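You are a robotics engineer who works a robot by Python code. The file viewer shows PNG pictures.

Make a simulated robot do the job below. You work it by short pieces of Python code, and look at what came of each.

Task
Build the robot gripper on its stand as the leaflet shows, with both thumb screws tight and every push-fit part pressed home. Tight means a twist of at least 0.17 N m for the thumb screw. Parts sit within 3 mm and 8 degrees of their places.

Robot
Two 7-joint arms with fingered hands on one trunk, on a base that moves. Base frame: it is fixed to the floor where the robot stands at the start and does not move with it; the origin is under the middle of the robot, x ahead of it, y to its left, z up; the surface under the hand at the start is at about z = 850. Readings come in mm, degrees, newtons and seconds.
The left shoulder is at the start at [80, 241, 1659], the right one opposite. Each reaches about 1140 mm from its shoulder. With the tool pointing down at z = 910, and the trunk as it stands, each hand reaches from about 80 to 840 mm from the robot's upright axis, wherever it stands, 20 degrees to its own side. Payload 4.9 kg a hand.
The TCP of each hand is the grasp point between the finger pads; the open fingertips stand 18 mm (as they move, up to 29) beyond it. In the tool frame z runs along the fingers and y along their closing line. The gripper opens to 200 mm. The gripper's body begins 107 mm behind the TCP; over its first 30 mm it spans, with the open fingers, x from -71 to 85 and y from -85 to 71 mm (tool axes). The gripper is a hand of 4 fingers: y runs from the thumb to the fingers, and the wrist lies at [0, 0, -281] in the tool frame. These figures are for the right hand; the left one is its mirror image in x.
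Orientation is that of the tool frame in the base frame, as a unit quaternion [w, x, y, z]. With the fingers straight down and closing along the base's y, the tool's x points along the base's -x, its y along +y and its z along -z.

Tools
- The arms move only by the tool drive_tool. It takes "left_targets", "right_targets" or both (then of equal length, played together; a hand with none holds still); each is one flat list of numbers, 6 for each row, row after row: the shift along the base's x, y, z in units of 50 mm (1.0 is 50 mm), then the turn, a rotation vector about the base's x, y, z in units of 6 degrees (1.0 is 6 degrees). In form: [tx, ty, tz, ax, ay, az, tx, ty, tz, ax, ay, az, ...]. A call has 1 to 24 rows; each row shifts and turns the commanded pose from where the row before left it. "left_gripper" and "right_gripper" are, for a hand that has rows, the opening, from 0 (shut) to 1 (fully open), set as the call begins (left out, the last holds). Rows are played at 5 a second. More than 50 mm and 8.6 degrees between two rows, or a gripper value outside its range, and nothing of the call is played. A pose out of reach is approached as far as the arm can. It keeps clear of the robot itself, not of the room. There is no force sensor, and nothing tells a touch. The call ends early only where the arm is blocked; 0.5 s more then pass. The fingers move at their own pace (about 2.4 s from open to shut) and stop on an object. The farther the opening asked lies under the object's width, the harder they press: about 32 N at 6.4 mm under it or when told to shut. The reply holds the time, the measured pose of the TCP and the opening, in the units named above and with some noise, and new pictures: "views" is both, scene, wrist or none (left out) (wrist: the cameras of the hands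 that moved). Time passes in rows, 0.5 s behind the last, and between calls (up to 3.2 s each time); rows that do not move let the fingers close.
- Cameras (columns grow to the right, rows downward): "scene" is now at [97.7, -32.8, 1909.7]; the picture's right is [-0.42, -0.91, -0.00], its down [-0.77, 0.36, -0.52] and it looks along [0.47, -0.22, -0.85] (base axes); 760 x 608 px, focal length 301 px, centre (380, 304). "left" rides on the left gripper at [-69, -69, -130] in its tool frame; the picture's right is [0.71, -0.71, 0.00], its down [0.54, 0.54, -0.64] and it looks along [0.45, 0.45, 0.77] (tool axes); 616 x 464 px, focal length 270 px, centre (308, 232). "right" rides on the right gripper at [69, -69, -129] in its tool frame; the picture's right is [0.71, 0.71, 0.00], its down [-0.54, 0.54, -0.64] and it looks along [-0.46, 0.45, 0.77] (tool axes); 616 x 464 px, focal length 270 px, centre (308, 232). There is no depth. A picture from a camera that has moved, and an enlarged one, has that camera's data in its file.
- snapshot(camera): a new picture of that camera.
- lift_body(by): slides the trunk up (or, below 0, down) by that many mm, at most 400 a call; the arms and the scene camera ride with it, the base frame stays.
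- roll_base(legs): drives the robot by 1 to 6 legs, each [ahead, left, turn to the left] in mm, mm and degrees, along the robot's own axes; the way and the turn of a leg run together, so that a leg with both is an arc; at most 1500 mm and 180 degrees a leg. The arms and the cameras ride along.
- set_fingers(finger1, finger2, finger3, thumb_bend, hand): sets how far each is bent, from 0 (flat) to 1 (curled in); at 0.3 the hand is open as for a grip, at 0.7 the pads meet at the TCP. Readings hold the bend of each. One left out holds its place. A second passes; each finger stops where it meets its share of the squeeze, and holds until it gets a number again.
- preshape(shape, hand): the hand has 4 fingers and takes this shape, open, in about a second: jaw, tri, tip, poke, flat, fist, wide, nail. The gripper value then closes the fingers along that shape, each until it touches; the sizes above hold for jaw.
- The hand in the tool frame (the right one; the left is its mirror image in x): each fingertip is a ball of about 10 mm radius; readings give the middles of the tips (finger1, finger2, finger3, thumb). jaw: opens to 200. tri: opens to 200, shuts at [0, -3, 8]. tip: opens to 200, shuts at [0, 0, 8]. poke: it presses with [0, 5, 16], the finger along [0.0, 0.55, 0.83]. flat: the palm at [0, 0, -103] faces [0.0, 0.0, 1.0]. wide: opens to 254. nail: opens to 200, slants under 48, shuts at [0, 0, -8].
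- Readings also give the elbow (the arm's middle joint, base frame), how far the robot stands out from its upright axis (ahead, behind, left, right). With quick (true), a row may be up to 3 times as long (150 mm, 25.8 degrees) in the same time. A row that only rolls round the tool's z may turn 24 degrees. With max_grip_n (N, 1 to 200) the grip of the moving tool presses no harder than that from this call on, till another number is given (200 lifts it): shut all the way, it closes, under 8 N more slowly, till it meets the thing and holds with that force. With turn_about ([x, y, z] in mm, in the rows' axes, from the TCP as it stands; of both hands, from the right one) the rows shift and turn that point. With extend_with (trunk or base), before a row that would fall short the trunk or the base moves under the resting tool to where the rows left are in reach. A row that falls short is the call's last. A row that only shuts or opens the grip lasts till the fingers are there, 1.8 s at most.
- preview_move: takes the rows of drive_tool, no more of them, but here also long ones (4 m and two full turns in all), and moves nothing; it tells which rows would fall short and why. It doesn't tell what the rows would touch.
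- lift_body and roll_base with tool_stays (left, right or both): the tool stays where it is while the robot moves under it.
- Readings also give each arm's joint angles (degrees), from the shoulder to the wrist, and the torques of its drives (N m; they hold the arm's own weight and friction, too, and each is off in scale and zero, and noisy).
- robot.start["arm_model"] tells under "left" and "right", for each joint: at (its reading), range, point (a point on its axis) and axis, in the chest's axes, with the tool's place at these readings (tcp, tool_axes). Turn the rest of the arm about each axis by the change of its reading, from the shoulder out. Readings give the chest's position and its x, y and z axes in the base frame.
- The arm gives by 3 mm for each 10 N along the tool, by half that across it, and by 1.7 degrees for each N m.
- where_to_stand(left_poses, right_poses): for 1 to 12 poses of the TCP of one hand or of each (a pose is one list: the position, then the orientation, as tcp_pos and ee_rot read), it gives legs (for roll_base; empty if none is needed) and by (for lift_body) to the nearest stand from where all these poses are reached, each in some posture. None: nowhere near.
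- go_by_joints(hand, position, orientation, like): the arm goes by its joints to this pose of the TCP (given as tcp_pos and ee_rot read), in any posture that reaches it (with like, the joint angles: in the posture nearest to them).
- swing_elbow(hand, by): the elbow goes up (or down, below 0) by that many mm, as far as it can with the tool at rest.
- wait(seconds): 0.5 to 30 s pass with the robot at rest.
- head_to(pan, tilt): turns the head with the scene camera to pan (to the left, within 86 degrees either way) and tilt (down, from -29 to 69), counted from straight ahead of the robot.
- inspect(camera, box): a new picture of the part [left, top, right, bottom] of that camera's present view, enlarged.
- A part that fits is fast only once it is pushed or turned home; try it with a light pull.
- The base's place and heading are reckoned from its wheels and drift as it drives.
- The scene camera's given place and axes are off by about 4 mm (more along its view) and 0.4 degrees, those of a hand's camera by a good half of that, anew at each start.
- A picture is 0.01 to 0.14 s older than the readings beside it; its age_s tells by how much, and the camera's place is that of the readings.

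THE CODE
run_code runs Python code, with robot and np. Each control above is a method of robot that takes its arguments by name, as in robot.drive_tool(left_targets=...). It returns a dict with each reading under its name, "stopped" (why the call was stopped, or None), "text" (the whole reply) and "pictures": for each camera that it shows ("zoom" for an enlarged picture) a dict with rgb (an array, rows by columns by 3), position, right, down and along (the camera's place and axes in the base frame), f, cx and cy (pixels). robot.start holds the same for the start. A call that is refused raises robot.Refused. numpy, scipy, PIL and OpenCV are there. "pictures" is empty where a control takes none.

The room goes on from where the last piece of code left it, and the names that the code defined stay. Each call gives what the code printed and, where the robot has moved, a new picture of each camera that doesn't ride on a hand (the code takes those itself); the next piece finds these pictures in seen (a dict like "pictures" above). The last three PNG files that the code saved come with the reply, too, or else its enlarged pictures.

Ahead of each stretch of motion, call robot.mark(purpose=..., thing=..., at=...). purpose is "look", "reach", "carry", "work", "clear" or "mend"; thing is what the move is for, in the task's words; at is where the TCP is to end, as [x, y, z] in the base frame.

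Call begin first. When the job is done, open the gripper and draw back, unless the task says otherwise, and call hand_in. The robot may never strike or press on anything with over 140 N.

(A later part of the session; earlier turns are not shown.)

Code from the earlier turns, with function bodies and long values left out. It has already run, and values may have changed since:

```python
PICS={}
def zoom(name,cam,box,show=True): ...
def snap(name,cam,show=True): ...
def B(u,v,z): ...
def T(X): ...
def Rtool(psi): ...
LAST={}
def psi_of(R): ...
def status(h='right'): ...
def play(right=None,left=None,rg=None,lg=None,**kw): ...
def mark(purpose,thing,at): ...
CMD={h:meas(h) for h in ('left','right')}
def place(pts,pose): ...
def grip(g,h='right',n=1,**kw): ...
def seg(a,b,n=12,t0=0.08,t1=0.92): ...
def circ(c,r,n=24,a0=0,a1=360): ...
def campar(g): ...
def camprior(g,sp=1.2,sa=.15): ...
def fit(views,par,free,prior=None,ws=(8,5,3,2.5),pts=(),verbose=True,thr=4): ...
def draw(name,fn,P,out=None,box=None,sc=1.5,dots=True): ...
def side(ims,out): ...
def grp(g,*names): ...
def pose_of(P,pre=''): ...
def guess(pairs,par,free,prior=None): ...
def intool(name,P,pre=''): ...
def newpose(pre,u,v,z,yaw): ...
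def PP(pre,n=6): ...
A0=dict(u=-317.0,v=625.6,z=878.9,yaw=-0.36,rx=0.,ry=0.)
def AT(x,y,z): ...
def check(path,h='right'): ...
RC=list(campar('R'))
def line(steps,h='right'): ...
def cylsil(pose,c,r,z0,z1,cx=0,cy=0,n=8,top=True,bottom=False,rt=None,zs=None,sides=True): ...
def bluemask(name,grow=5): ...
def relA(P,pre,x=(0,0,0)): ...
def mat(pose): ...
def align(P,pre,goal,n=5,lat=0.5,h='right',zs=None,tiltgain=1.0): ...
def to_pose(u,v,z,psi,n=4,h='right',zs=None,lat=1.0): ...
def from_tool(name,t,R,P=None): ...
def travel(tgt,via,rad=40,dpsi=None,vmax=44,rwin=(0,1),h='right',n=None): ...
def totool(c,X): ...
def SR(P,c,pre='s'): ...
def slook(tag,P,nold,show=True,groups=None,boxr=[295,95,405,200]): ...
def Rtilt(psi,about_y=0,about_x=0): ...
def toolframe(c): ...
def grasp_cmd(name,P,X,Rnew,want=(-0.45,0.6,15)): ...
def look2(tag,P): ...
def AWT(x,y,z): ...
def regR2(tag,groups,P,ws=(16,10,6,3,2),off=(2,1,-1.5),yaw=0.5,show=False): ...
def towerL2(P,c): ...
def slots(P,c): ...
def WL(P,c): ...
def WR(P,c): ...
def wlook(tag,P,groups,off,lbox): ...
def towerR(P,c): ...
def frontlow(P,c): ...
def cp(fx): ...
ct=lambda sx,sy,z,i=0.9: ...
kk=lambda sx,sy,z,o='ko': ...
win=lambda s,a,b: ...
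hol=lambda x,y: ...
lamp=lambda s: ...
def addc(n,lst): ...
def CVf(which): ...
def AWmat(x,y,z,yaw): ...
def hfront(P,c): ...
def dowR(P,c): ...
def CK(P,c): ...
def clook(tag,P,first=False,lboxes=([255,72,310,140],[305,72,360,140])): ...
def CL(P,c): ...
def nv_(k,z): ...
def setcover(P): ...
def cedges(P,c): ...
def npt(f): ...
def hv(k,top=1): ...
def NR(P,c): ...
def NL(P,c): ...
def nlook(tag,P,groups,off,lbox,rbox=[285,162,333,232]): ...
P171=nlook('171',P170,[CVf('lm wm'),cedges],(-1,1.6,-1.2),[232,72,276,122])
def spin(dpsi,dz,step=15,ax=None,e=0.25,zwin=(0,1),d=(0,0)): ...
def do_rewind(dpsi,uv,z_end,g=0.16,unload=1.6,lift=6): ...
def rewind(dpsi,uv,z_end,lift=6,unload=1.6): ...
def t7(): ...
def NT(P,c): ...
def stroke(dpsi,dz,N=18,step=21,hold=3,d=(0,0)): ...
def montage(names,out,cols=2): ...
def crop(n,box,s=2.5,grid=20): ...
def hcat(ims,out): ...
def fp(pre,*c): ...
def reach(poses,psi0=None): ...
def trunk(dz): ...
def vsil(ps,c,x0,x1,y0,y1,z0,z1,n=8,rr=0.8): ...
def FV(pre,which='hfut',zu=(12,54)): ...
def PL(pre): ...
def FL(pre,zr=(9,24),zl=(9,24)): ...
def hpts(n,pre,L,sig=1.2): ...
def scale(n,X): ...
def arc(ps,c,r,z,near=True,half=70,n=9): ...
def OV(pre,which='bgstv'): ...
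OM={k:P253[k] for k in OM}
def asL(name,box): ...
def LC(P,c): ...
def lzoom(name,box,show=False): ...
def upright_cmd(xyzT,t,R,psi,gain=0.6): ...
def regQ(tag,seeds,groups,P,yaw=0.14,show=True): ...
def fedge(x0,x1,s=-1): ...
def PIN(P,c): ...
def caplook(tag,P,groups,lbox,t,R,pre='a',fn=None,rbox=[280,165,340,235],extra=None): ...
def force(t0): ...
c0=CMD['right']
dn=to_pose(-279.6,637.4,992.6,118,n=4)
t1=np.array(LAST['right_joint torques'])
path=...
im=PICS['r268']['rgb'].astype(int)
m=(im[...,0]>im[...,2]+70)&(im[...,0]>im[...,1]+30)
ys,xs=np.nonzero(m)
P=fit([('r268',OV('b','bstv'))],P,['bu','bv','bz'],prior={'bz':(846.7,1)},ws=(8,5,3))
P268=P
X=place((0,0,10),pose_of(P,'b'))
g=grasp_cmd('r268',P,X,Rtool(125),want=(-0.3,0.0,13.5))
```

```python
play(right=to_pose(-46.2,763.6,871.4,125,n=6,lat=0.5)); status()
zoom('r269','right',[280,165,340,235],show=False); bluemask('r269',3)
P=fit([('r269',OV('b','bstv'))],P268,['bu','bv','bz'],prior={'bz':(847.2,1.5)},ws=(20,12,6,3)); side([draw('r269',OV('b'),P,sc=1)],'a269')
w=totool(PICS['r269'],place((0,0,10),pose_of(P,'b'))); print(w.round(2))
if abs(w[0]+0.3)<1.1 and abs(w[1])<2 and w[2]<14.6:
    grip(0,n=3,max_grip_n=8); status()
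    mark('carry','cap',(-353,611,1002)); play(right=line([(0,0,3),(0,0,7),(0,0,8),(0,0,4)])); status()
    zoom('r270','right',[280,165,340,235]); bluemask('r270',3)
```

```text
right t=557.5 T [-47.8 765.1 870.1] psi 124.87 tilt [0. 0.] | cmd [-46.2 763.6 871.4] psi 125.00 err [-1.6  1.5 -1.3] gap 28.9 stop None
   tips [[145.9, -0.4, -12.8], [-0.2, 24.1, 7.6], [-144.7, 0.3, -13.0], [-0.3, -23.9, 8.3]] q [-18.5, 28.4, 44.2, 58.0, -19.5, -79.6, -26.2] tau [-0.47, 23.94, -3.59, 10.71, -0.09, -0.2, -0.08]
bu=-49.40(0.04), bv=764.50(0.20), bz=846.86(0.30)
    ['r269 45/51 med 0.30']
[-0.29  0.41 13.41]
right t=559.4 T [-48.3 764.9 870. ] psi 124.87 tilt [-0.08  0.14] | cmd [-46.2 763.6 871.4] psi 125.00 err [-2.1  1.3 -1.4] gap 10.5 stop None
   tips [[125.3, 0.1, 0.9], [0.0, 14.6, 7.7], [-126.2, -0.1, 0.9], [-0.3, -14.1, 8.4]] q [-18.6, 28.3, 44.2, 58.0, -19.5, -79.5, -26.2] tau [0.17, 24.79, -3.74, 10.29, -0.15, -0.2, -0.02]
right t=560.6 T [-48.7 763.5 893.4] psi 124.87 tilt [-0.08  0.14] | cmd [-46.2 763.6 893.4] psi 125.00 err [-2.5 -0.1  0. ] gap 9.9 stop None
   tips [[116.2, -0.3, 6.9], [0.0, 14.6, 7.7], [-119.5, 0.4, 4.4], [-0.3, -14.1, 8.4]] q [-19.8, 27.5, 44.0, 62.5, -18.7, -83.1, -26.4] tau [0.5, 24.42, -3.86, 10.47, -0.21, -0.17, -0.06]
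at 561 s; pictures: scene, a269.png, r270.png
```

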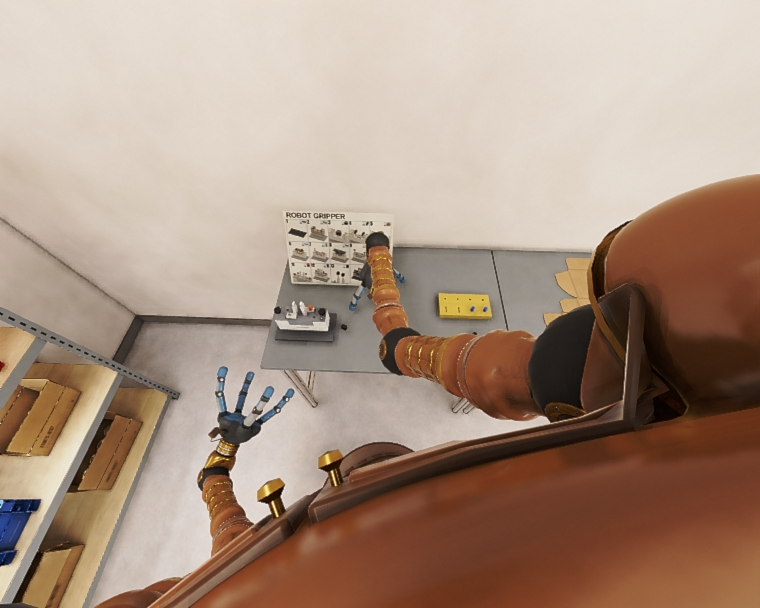

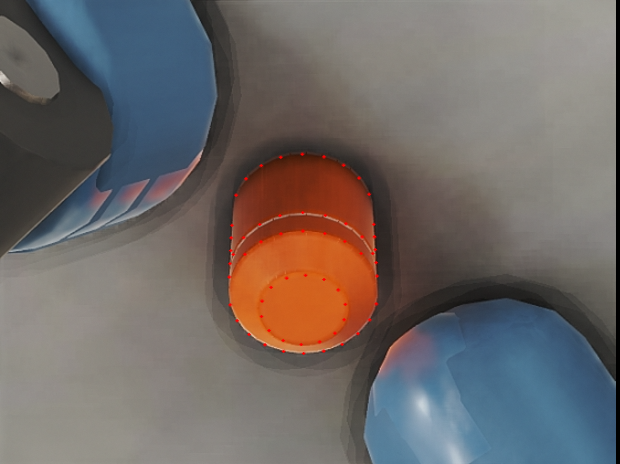

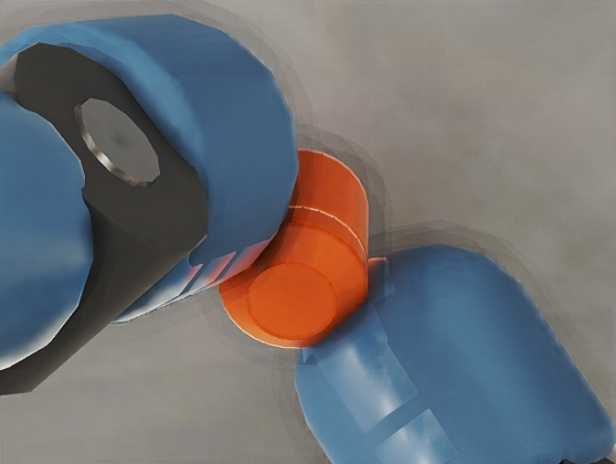

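```python
P['bz']+=23
P=guess([('r270',293,302,lambda P:place((0,0,P['oh']),pose_of(P,'b')))],P,['bu','bv'])
P=fit([('r270',OV('b','bgstv'))],P,['bu','bv','bz','brx','bry'],prior={'bz':(P['bz'],1),'brx':(0,3),'bry':(0,3)},ws=(8,5,3)); tO2,RO2=intool('r270',P,'b'); print(tO2.round(2),RO2[:,2].round(3))
tgt=upright_cmd(AWT(-36.15,-12.95,100.5)+[1.5,-1.0,0],tO2,RO2,118); print(T(tgt[0]))
path=travel(tgt,via=[(-55,758,985),(-150,705,1064),(-345,614,1068),(tgt and T(tgt[0])[0],T(tgt[0])[1],1040)],rad=30,vmax=38,rwin=(0.2,0.8)); check(path); a=np.array([np.r_[T(p),psi_of(R)] for p,R in path]); print(a.round(0))
```

```text
guess {'bu': -47.57, 'bv': 763.96} rms 0.00
bu=-48.00(0.08), bv=764.63(0.29), bz=869.80(0.40), brx=0.73(0.46), bry=1.86(0.43)
    ['r270 33/60 med 0.46']
[-0.44 -0.07 23.71] [-0.018 -0.027 -1.   ]
[-352.39063355  610.83032818 1003.09785169]
rows 17 q end [-46.  36.  40.  63. -23. -94.  10.] min margin [ 60.  87. 103.  61. 141.   8. 146.] max step 4.8 leaf 42.4
[[ -47.  763.  902.  125.]
 [ -49.  762.  919.  125.]
 [ -51.  760.  944.  125.]
 [ -58.  756.  977.  125.]
 [ -79.  745. 1004.  124.]
 [-104.  731. 1026.  123.]
 [-130.  716. 1047.  123.]
 [-159.  701. 1061.  122.]
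 [-191.  686. 1065.  121.]
 [-224.  670. 1066.  120.]
 [-257.  655. 1066.  120.]
 [-290.  640. 1067.  119.]
 [-323.  624. 1067.  118.]
 [-349.  612. 1054.  118.]
 [-352.  611. 1029.  118.]
 [-352.  611. 1012.  118.]
 [-352.  611. 1003.  118.]]
at 561 s; pictures: none, as the robot has not moved
```

```python
path=travel(tgt,via=[(-55,758,985),(-150,705,1064),(-352,611,1070),(T(tgt[0])[0],T(tgt[0])[1],1040)],rad=22,n=20,rwin=(0.2,0.8)); print(np.array([T(p) for p,R in path]).round(0)[-7:])
play(right=path); status()
snap('r271','right'); zoom('r271z','right',[275,150,345,235]); lzoom('l271',[262,115,312,160],show=True)
```

```text
[[-291.  639. 1068.]
 [-319.  626. 1069.]
 [-347.  613. 1066.]
 [-352.  611. 1043.]
 [-352.  611. 1023.]
 [-352.  611. 1010.]
 [-352.  611. 1003.]]
right t=565.1 T [-355.2  611.  1002.7] psi 117.80 tilt [ 1.02 -0.56] | cmd [-352.4  610.8 1003.1] psi 118.00 err [-2.8  0.2 -0.4] gap 10.4 stop None
   tips [[116.2, -0.3, 6.9], [0.1, 15.3, 7.8], [-114.4, 0.4, 5.8], [0.1, -13.3, 7.7]] q [-46.1, 36.5, 40.6, 63.8, -23.3, -93.6, 9.6] tau [-0.34, 27.51, -4.35, 10.54, -0.11, -0.34, -0.08]
    left shift [ 1.17 -0.97  1.  ]
at 565 s; pictures: scene, r271.png, r271z.png, l271.png
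```

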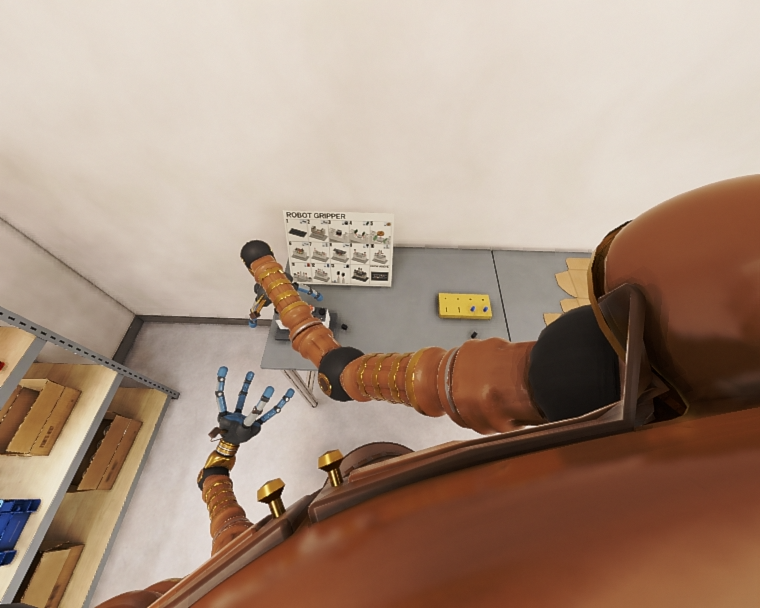

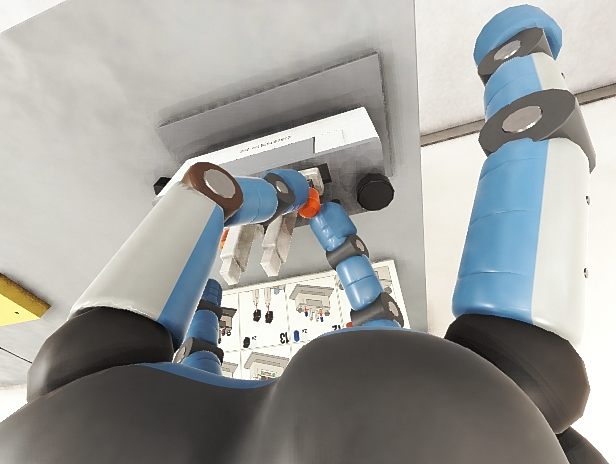

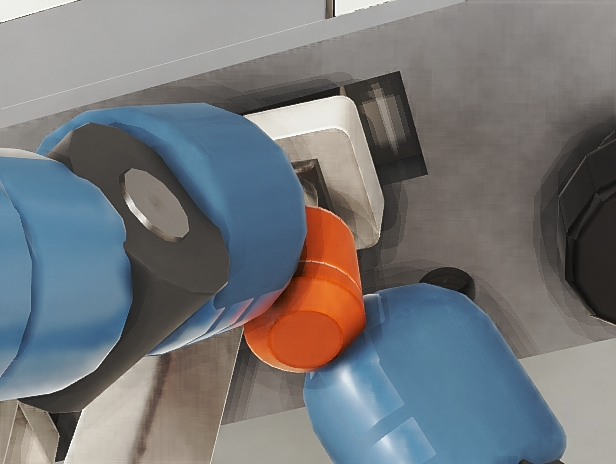

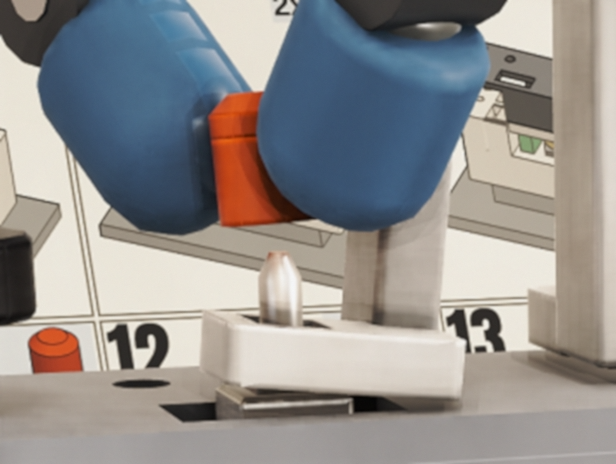

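```python
def held(name,t,R,pre,fn):
    def f(P,c):
        Q=dict(P); Q.update(zip(PP(pre),from_tool(name,t,R,P))); return fn(Q,c)
    return f
def wm_edges(P,c):
    ps=pose_of(P,'c'); t=P['ct']; return [place(seg((-51.92,-21.24,t),(-51.92,-5.82,t),8),ps),place(seg((-51.92,-21.24,t),(-45,-21.24,t),5),ps),place(seg((-51.92,-5.82,t),(-46,-5.82,t),5),ps),place(arc(((0,0,0,0,0,0)) and ps,c,0,0)[:0].reshape(0,3),ps)][:3]+[place(circ((-50,13.54,t),P['hr'],8,200,330),ps),place(seg((-66,-P['cw'],t-.15),(-10,-P['cw'],t-.15),12),ps),place(seg((-66,P['cw'],t-.15),(-56,P['cw'],t-.15),6),ps)]
def look2(tag,P,t,R,pre,cov,fn,fnl,rbox,lbox,pts=(),extra=None,ws=(14,8,5,3)):
    zoom('r'+tag,'right',rbox,show=False); grp('R','r'+tag); bluemask('r'+tag,3); lzoom('l'+tag,lbox); bluemask('l'+tag,3)
    pr=camprior('R',3,.1); pr['R_c']=(0.08,.12)
    P=fit([('r'+tag,cov),('l'+tag,held('r'+tag,t,R,pre,fnl))],P,list(RC),prior=pr,ws=ws,pts=[('r'+tag,u,v,cp(x),1.2) for u,v,x in pts])
    P.update(zip(PP(pre),from_tool('r'+tag,t,R,P))); print('pred',relA(P,pre),'top',relA(P,pre,(0,0,16)))
    ex=extra or (lambda P,c:[])
    side([draw('r'+tag,lambda P,c:cov(P,c)+fn(P,c),P,sc=1),draw('l'+tag,lambda P,c:fnl(P,c)+ex(P,c),P,sc=1)],'a'+tag); return P
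P=setcover(P171); P.update(OM); P.update(campar('R')); P['R_c']=0.08; grp('R','r271z'); P.update(newpose('p',*AT(-36.15,-12.95,77.46),A0['yaw']))
seeds=[(401,71,(-51.92,-21.24,6.06)),(428,175,(-51.92,-5.82,6.06))]
P=guess([('r271z',u,v,cp(x)) for u,v,x in seeds],P,RC[:3],{'R_z':(-1,1)})
P=look2('272',P,tO2,RO2,'b',wm_edges,OV('b'),OV('b','bgv'),[275,150,345,235],[268,120,300,150],pts=seeds,extra=PIN); P272=P
```

```text
guess {'R_x': -0.05, 'R_y': -2.54, 'R_z': -1.3} rms 0.74
    left shift [ 1.18 -0.96  1.  ]
R_x=0.12(0.29), R_y=-2.20(0.31), R_z=-1.15(0.14), R_a=-0.08(0.09), R_b=0.05(0.08), R_c=0.10(0.09)
    ['r272 40/44 med 0.30', 'l272 14/28 med 1.56']
pred [-36.7  -13.22  99.13] top [-36.55 -13.35 115.13]
at 565 s; pictures: a272.png
```

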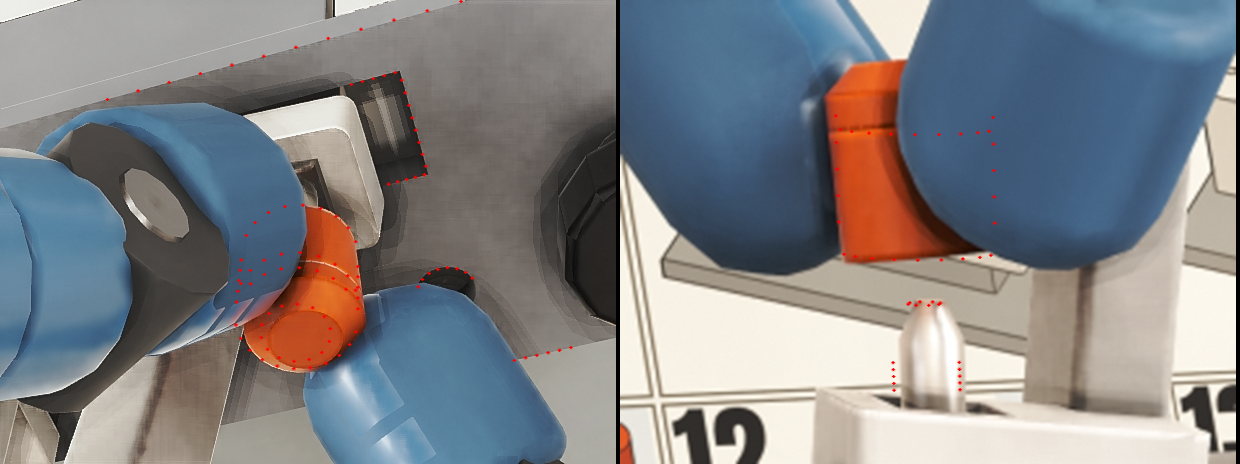

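```python
P=dict(P272); pr=camprior('R',3,.1); pr['R_c']=(0.08,.12); pr.update(brx=(0,5),bry=(0,5))
def PINL(P,c): return cylsil(pose_of(P,'p'),c,3.0,10,13,n=5,top=False)
P=fit([('r272',wm_edges),('r272',OV('b','bgstv')),('l272',OV('b','bgv')),('l272',PINL)],P,list(RC)+['bu','bv','bz','brx','bry','pu'],prior=pr,ws=(14,9,6,4,3),pts=[('r272',u,v,cp(x),1.2) for u,v,x in seeds]+[('r272',306,340,lambda P:place((0,0,P['oh']),pose_of(P,'b')),1.5)])
print('cap',relA(P,'b'),'top',relA(P,'b',(0,0,16)),'pin',relA(P,'p'))
side([draw('r272',OV('b'),P,sc=1),draw('l272',lambda P,c:OV('b','bgv')(P,c)+PIN(P,c),P,sc=1)],'a273'); P273=P; tO2,RO2=intool('r272',P,'b'); print(tO2.round(2),RO2[:,2].round(3))
```

```text
R_x=0.06(0.28), R_y=-2.46(0.28), R_z=-1.70(0.42), R_a=-0.05(0.09), R_b=-0.04(0.09), R_c=0.08(0.09), bu=-353.54(0.06), bv=612.73(0.15), bz=977.62(0.05), brx=-4.16(0.50), bry=-3.40(0.32), pu=-352.62(0.04)
    ['r272 40/44 med 0.26', 'r272 36/60 med 0.73', 'l272 14/28 med 0.29', 'l272 10/10 med 0.76']
cap [-36.46 -13.1   98.72] top [-37.27 -11.84 114.65] pin [-35.54 -12.95  77.46]
[-0.47 -0.25 23.66] [-0.006  0.08  -0.997]
at 565 s; pictures: a273.png
```

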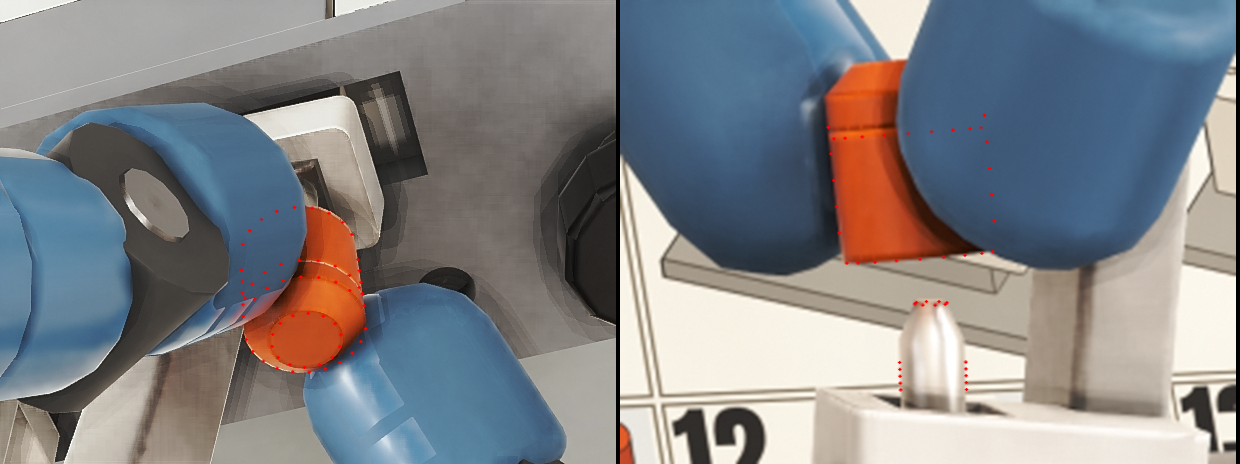

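```python
mark('work','cap',(-351.5,610.8,991))
goal=mat(pose_of(newpose('',*AT(-35.65,-12.95,95.6),0)))
path=align(P273,'b',goal,n=4,lat=0.75,tiltgain=0.5,zs=[0.3,1.0,2.1,3.12]); play(right=path); status()
P=look2('274',P273,tO2,RO2,'b',wm_edges,OV('b'),OV('b','bgv'),[275,150,345,235],[268,120,300,150],extra=PIN); P274=P
```

```text
align d [ 0.81  0.15 -3.12] rot [2.18 1.57 7.27]
right t=566.1 T [-353.6  610.4  998.4] psi 125.28 tilt [-0.56  1.55] | cmd [-350.6  610.2  999.8] psi 125.26 err [-3.   0.2 -1.4] gap 10.4 stop None
   tips [[116.2, -0.3, 6.9], [0.2, 13.5, 7.5], [-114.4, 0.4, 5.8], [0.3, -14.6, 7.5]] q [-46.8, 33.9, 39.2, 66.9, -21.2, -92.3, 3.0] tau [0.26, 27.93, -4.28, 10.75, -0.07, -0.13, -0.05]
    left shift [ 0.56 -0.36  1.  ]
R_x=1.47(0.29), R_y=-2.17(0.33), R_z=-1.35(0.16), R_a=0.01(0.10), R_b=-0.07(0.09), R_c=0.07(0.09)
    ['r274 32/44 med 0.20', 'l274 11/28 med 1.35']
pred [-34.94 -13.67  95.04] top [-35.45 -13.04 111.02]
at 566 s; pictures: scene, a274.png
```

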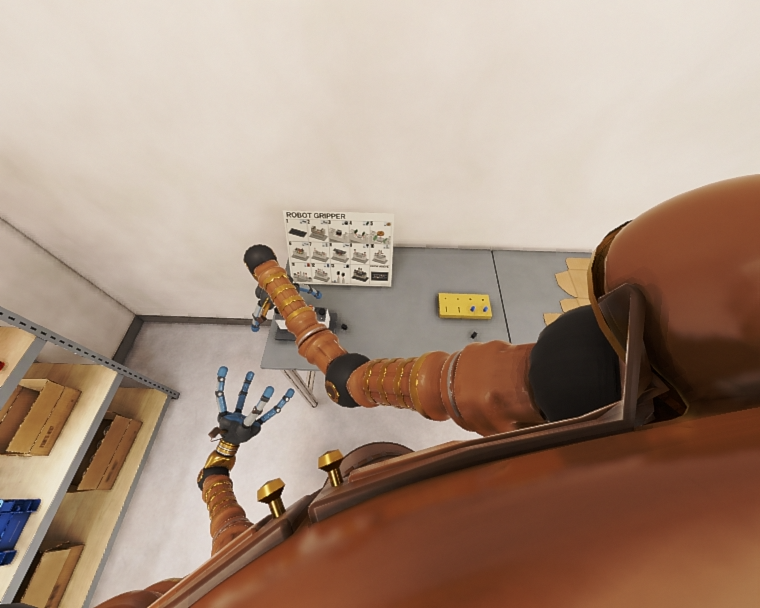

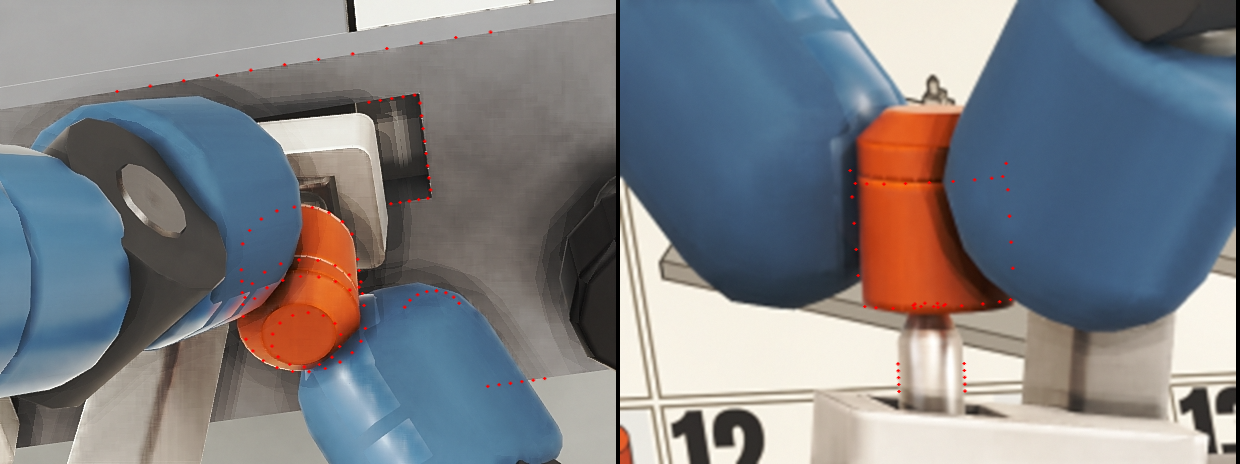

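```python
t0=np.array(LAST['right_joint torques'])
play(right=line([(-0.3,0.3,-0.6),(-0.2,0.2,-1.4),(0,0,-1.6),(0,0,-1.6)])); status(); print(force(t0))
lzoom('l275',[268,120,300,150],show=True)
if force(t0)[0]<2.2:
    play(right=line([(0,0,-1.2),(0,0,-1.1),(0,0,-0.6)])); status(); print(force(t0))
    lzoom('l275b',[268,120,300,150],show=True)
zoom('r275','right',[275,150,345,235])
```

```text
right t=567.3 T [-352.7  609.8  993.5] psi 125.20 tilt [-0.53  1.67] | cmd [-351.1  610.7  994.6] psi 125.26 err [-1.6 -0.9 -1.1] gap 10.4 stop None
   tips [[116.2, -0.3, 6.9], [0.2, 13.5, 7.5], [-114.4, 0.4, 5.8], [0.3, -14.6, 7.5]] q [-46.6, 33.9, 39.1, 66.2, -21.1, -91.6, 3.2] tau [-0.2, 27.02, -4.2, 11.34, -0.14, -0.24, -0.07]
(np.float64(-1.4749999999999996), np.float64(0.9100000000000001))
    left shift [ 1.12 -0.8   1.  ]
right t=568.2 T [-353.8  611.3  988.7] psi 125.20 tilt [-0.53  1.67] | cmd [-351.1  610.7  991.7] psi 125.26 err [-2.7  0.6 -3. ] gap 10.4 stop None
   tips [[116.2, -0.3, 6.9], [0.2, 13.5, 7.5], [-114.4, 0.4, 5.8], [0.3, -14.6, 7.5]] q [-46.5, 33.9, 39.1, 65.6, -21.1, -91.2, 3.2] tau [0.63, 27.79, -4.61, 10.93, -0.29, -0.11, 0.02]
(np.float64(-0.4499999999999993), np.float64(0.14000000000000057))
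    left shift [ 0.95 -0.58  1.  ]
at 568 s; pictures: scene, l275.png, l275b.png, r275.png
```

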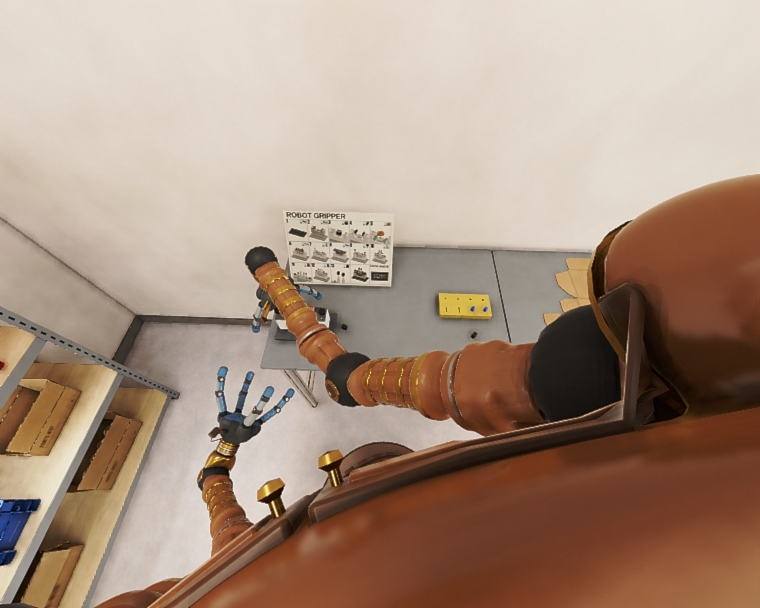

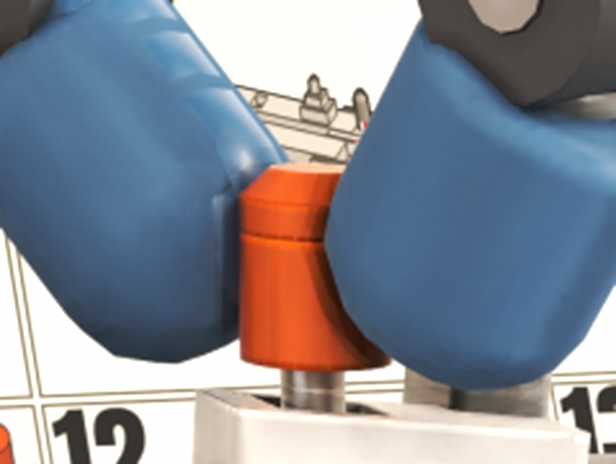

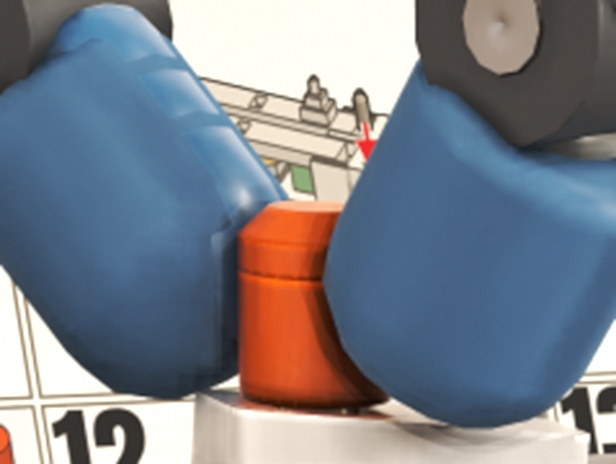

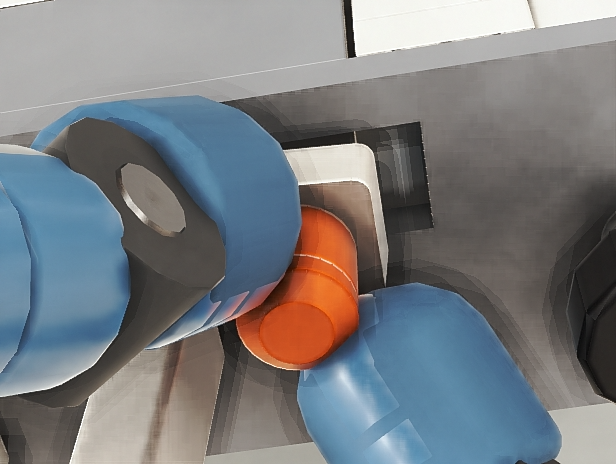

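```python
p0,R0=CMD['right']; ax=T(p0+R0@np.array([-0.5,-0.2,23.6])); psi=120; g=ax[:2]-T(Rtool(psi)@np.array([-0.3,0,0]))[:2]; print(ax,g)
c0=CMD['right']; play(right=[c0,c0]+to_pose(g[0],g[1],1008.6,psi,n=4),rg=0.13); status()
grip(0,n=3,max_grip_n=20); status(); t0=np.array(LAST['right_joint torques'])
lzoom('l276a',[268,112,304,150],show=True)
play(right=line([(0,0,-2),(0,0,-2.2),(0,0,-2),(0.2,0,-1.7),(0.2,0,-1.3),(0.2,0,-0.8)])); status(); print(force(t0))
lzoom('l276',[268,112,304,150],show=True); zoom('r276','right',[270,150,345,235])
```

```text
[-350.8413377   611.53903485  968.15525753] [-351.10114532  611.38903485]
right t=570.7 T [-353.3  611.8 1005.9] psi 119.75 tilt [-0.19  0.18] | cmd [-351.1  611.4 1008.6] psi 120.00 err [-2.2  0.4 -2.7] gap 26.0 stop None
   tips [[145.3, -0.7, -12.9], [0.4, 22.5, 8.5], [-145.5, -0.4, -13.0], [-0.4, -21.9, 8.9]] q [-46.4, 35.3, 40.0, 66.2, -21.8, -94.0, 7.5] tau [0.01, 27.95, -4.7, 10.99, -0.08, -0.24, -0.09]
right t=572.6 T [-352.9  612.  1007. ] psi 119.84 tilt [-0.19  0.18] | cmd [-351.1  611.4 1008.6] psi 120.00 err [-1.8  0.6 -1.6] gap 0.2 stop None
   tips [[131.0, 0.1, -1.7], [-0.1, 6.6, 7.9], [-126.2, -0.5, 2.3], [0.7, -5.9, 7.7]] q [-46.5, 35.2, 40.0, 66.4, -21.7, -94.0, 7.4] tau [0.05, 27.88, -4.63, 10.89, -0.14, -0.19, -0.03]
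    left shift [ 1.03 -0.63  1.  ]
right t=574.3 T [-353.9  611.6 1002.8] psi 119.84 tilt [-0.3   0.21] | cmd [-350.5  611.4  998.6] psi 120.00 err [-3.4  0.2  4.2] gap 0.2 stop None
   tips [[133.8, -0.1, -4.0], [0.4, 8.8, 9.5], [-135.2, -0.3, -4.4], [0.7, -5.9, 7.7]] q [-46.1, 35.4, 39.9, 65.3, -21.7, -93.2, 7.5] tau [-0.19, 22.63, -3.28, 6.16, 0.17, 0.15, -0.04]
(np.float64(11.825000000000001), np.float64(5.25))
    left shift [-0.86 -0.23  1.  ]
at 574 s; pictures: scene, l276a.png, l276.png, r276.png
```

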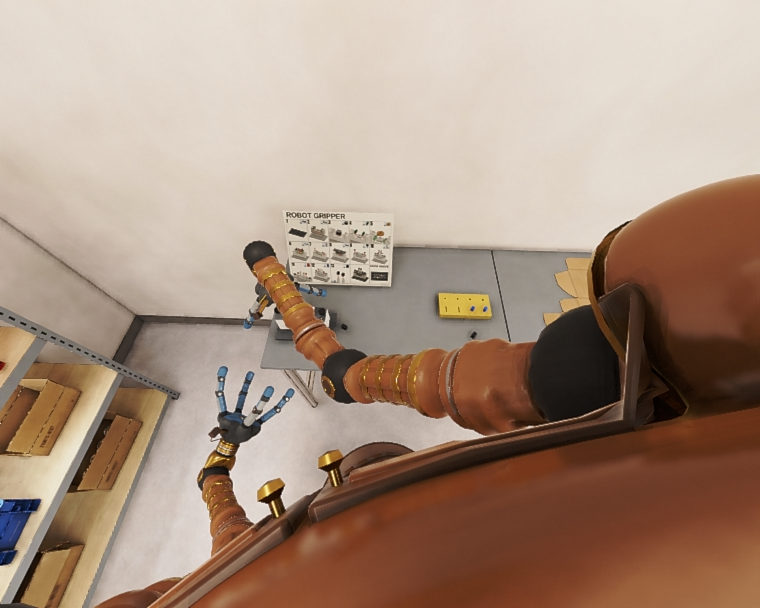

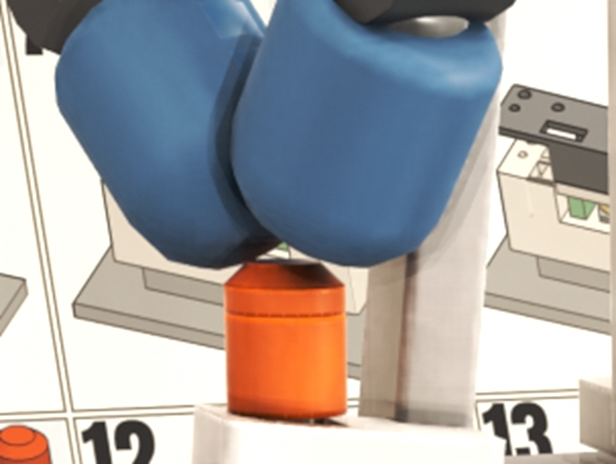

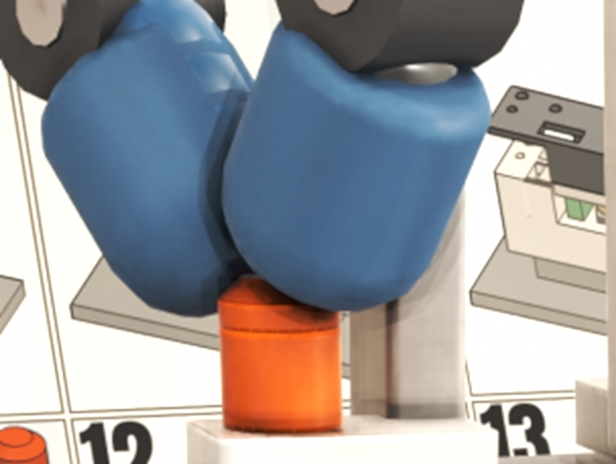

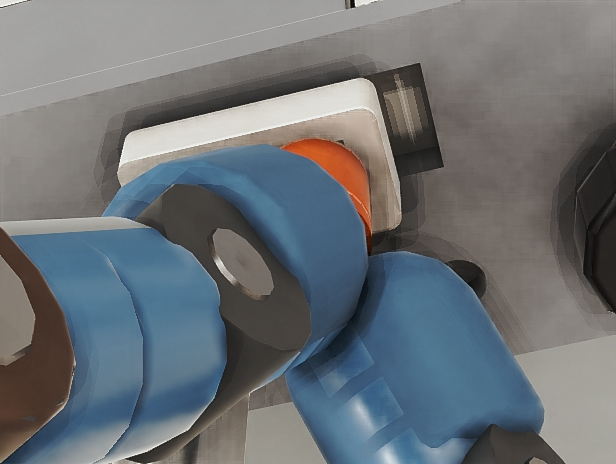

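```python
play(right=line([(0.4,-0.1,-1.6),(0.4,-0.1,-1.6),(0.3,0,-1.2),(0.2,0,-0.8)])); status(); print(force(t0))
lzoom('l277',[268,112,304,150],show=True)
play(right=line([(-0.5,0.1,3),(-0.6,0.1,4),(-0.6,0,3.5),(-0.2,0,2)])); status()
c0=CMD['right']; play(right=[c0,c0]+to_pose(g[0]-0.3,g[1],992.8,120,n=4),rg=0.13); t1=np.array(LAST['right_joint torques'])
grip(0,n=3,max_grip_n=10); status(); print(force(t1))
lzoom('l277b',[268,120,300,150],show=True)
play(right=line([(0,0,0.9),(0,0,0.9)])); status(); print(force(t1))
lzoom('l277c',[268,120,300,150],show=True)
```

```text
right t=575.5 T [-353.8  611.8 1001.8] psi 119.84 tilt [-0.3   0.21] | cmd [-349.2  611.2  993.4] psi 120.00 err [-4.6  0.6  8.4] gap 0.2 stop None
   tips [[136.5, 0.5, -6.4], [0.4, 8.8, 9.5], [-138.0, 0.8, -5.8], [-0.5, -5.0, 8.8]] q [-46.0, 35.4, 39.9, 65.1, -21.7, -93.0, 7.5] tau [0.34, 17.42, -1.57, 2.93, 0.06, 0.64, -0.05]
(np.float64(19.900000000000002), np.float64(10.459999999999997))
    left shift [-1.69  0.55  1.  ]
right t=576.8 T [-353.9  610.4 1003.4] psi 119.84 tilt [-0.19  0.18] | cmd [-351.1  611.4 1005.9] psi 120.00 err [-2.8 -1.  -2.5] gap 0.2 stop None
   tips [[138.3, 0.1, -5.6], [0.1, 8.3, 9.2], [-136.5, -0.1, -5.4], [0.3, -6.5, 8.7]] q [-46.2, 35.1, 39.8, 66.0, -21.5, -93.7, 7.6] tau [0.43, 28.41, -4.82, 10.81, -0.23, -0.12, 0.02]
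right t=581.0 T [-353.1  611.7  991.1] psi 119.84 tilt [-0.08  0.14] | cmd [-351.4  611.4  992.8] psi 120.00 err [-1.7  0.3 -1.7] gap 10.3 stop None
   tips [[126.6, -0.3, 0.6], [-0.2, 13.4, 8.0], [-122.9, 0.1, 3.0], [0.6, -14.5, 8.1]] q [-45.7, 35.1, 39.6, 63.9, -21.5, -91.9, 7.9] tau [-0.02, 28.55, -4.68, 11.14, -0.13, -0.23, -0.06]
(np.float64(0.4499999999999993), np.float64(-0.4200000000000017))
    left shift [ 0.84 -0.61  1.  ]
right t=581.8 T [-353.7  611.5  991.5] psi 119.84 tilt [-0.08  0.14] | cmd [-351.4  611.4  994.6] psi 120.00 err [-2.3  0.1 -3.1] gap 10.0 stop None
   tips [[118.7, -0.2, 4.9], [-0.2, 13.4, 8.0], [-115.8, 0.4, 6.3], [0.6, -14.5, 8.1]] q [-45.8, 35.1, 39.6, 64.2, -21.5, -92.1, 7.9] tau [-0.83, 30.26, -5.43, 12.45, 0.03, -0.27, -0.01]
(np.float64(-2.8249999999999975), np.float64(-2.1300000000000026))
    left shift [ 1.52 -0.57  1.  ]
at 582 s; pictures: scene, l277.png, l277b.png, l277c.png
```

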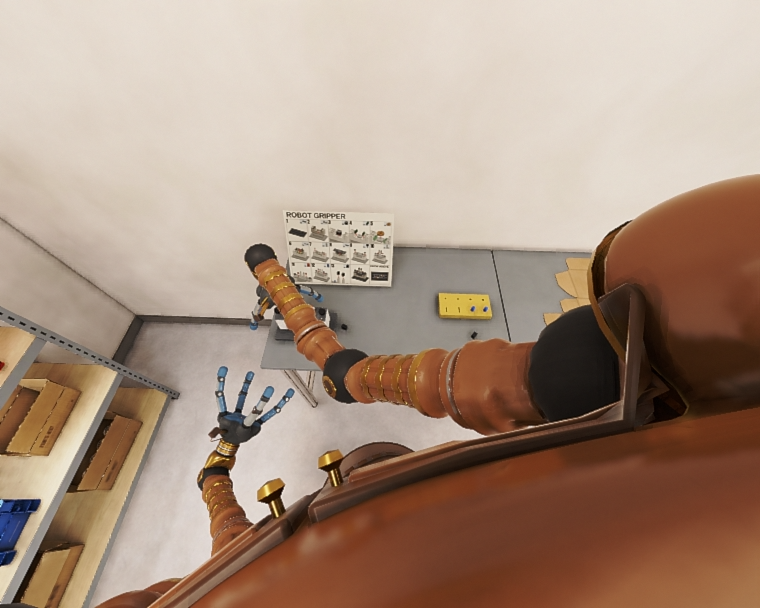

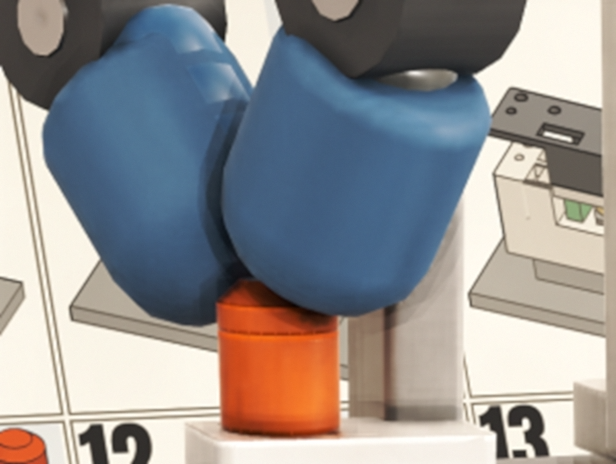

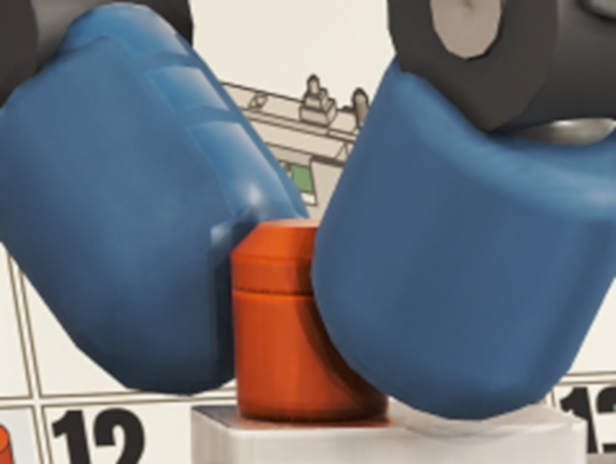

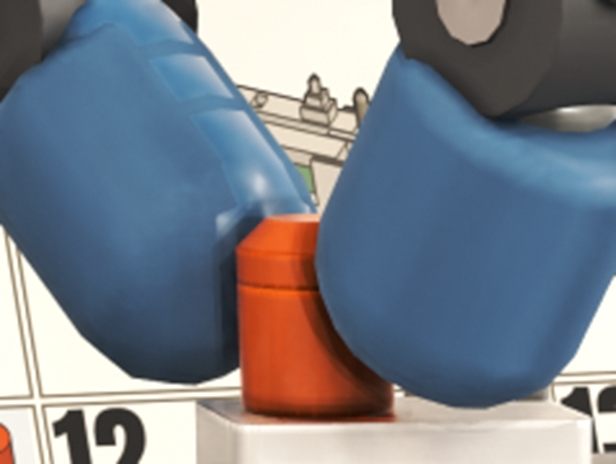

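```python
montage(['r119l','r134l'],'m278'); 
for n in['r119l','r134l']: print(n,T(np.array(PICS[n]['position'])).round(1),PICS[n]['f'])
hcat([crop('r205',(0,100,130,290),4,20),crop('r225',(160,0,290,110),4,20)],'c5'); zoom('s278','scene',[455,290,500,345])
```

```text
r119l [ 314.2  661.8 1035.6] 1110.3
r134l [ 367.6  659.8 1029.2] 1074.5
at 582 s; pictures: m278.png, c5.png, s278.png
```

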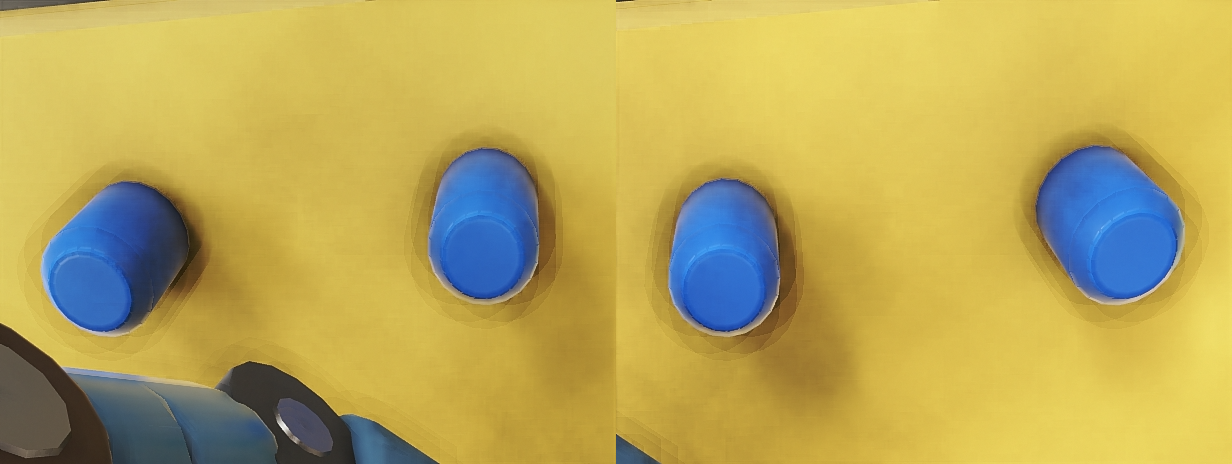

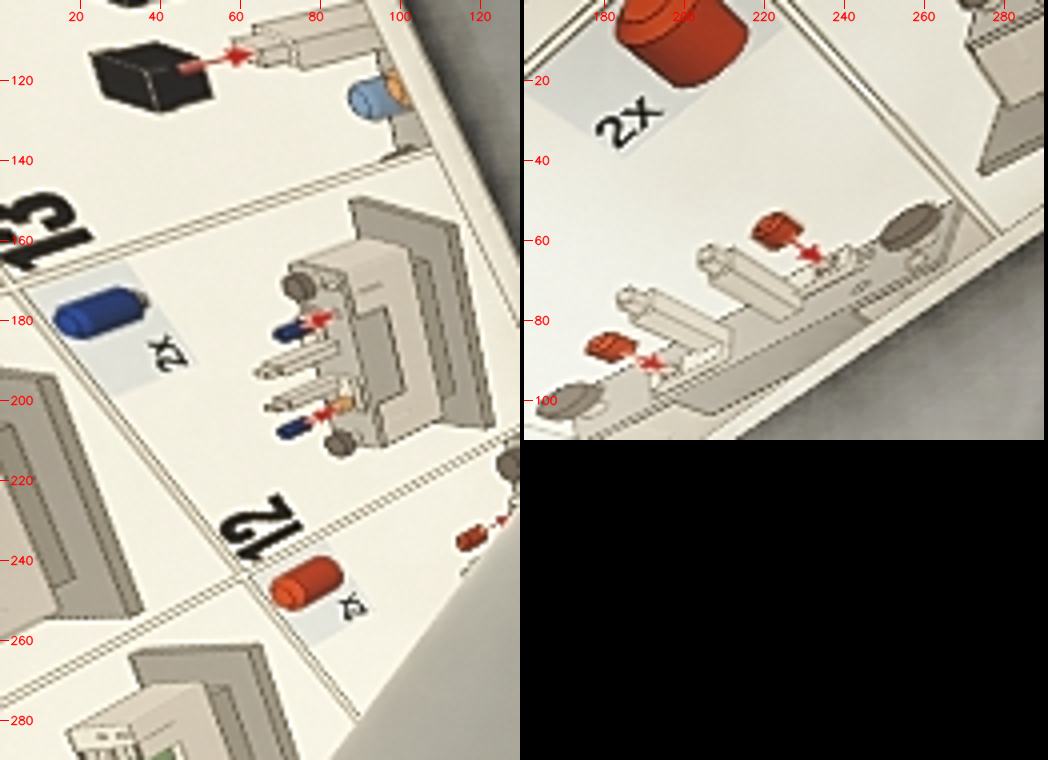

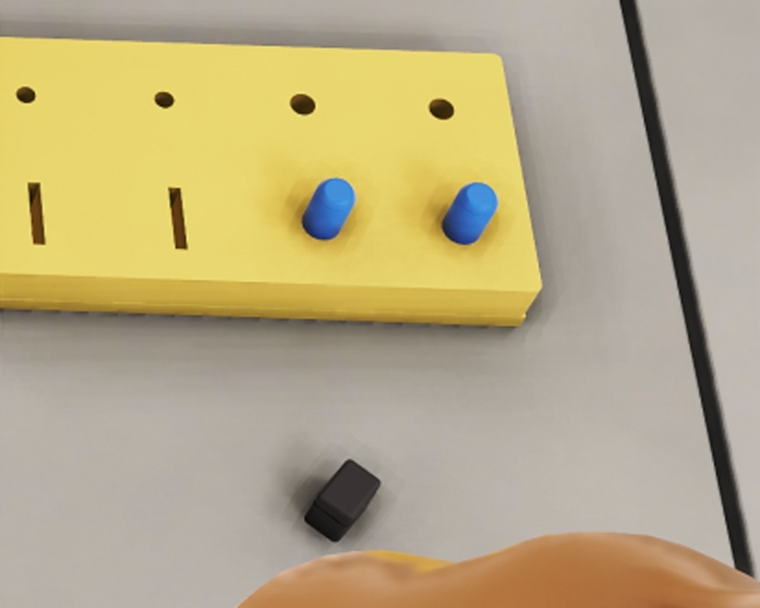

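```python
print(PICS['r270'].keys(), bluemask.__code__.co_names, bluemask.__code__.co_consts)
def OV(pre,which='bgstv',d='o'):
    def f(P,c):
        ps=pose_of(P,pre); out=[]; r=P[d+'r']
        if 'b' in which: out.append(arc(ps,c,r,0.1))
        if 'g' in which: out.append(arc(ps,c,r,P[d+'g']))
        if 's' in which: out+=[arc(ps,c,r,P[d+'s'],False,80,11),arc(ps,c,r,P[d+'s'],True,50,7)]
        if 'S' in which: out+=[arc(ps,c,r,P[d+'s'],False,80,11)]
        if 't' in which: out.append(place(circ((0,0,P[d+'h']),P[d+'t'],14),ps))
        if 'v' in which: out+=cylsil(ps,c,r,1.5,P[d+'s']-1,n=5,top=False)
        return out
    return f
QM=dict(qr=7.,qs=16.,qh=21.,qt=4.3)
P=dict(QM); P.update(newpose('e',323.4,707,871.5,0)); P.update(newpose('f',373.4,707,871.5,0))
for n in('r119l','r134l'): PICS[n].pop('mask',None)
grp('G1','r119l'); grp('G2','r134l'); P.update(campar('G1')); P.update(campar('G2')); pr=camprior('G1',1.2,.12); pr.update(camprior('G2',1.2,.12))
top=lambda pre:(lambda P:place((0,0,P['qh']),pose_of(P,pre)))
pts=[('r119l',481,259,top('e'),1.5),('r119l',90,291,top('f'),1.5),('r134l',723-616,291,top('f'),1.5),('r134l',1135-616,258,top('e'),1.5)]
free=['eu','ev','fu','fv','qh']+list(campar('G1'))+list(campar('G2')); pr['qh']=(21,2)
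P=guess([p[:4] for p in pts],P,free,pr); del pr['qh']
views=[(n,OV(pre,'bStv','q')) for n in('r119l','r134l') for pre in 'ef']
P=fit(views,P,free+['qr','qs','qt'],prior=pr,ws=(8,5,3),pts=pts); PQ=P
both=lambda P,c:OV('e','bstv','q')(P,c)+OV('f','bstv','q')(P,c); side([draw('r119l',both,P,sc=1),draw('r134l',both,P,sc=1)],'a279')
```

```text
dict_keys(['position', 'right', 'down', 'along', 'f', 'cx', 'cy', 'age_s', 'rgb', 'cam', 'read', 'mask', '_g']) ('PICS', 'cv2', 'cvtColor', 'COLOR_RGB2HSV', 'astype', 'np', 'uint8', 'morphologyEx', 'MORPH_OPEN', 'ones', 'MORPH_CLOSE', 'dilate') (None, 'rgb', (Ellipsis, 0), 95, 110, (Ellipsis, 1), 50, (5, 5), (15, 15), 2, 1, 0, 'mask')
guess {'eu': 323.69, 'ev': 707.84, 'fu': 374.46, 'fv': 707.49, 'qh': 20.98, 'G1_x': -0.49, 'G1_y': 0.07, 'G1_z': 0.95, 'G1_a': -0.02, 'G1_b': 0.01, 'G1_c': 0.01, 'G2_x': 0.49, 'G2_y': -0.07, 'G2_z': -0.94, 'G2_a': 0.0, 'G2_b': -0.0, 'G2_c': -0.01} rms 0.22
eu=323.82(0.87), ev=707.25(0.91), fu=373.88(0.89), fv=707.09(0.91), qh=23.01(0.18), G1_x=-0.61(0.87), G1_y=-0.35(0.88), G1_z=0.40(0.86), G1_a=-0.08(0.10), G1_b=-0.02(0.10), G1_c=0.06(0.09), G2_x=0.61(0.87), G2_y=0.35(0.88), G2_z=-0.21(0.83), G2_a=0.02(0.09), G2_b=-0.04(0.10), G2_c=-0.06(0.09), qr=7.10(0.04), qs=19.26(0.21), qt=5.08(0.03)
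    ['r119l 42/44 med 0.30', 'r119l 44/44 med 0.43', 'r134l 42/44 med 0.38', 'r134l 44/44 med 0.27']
at 582 s; pictures: a279.png
```

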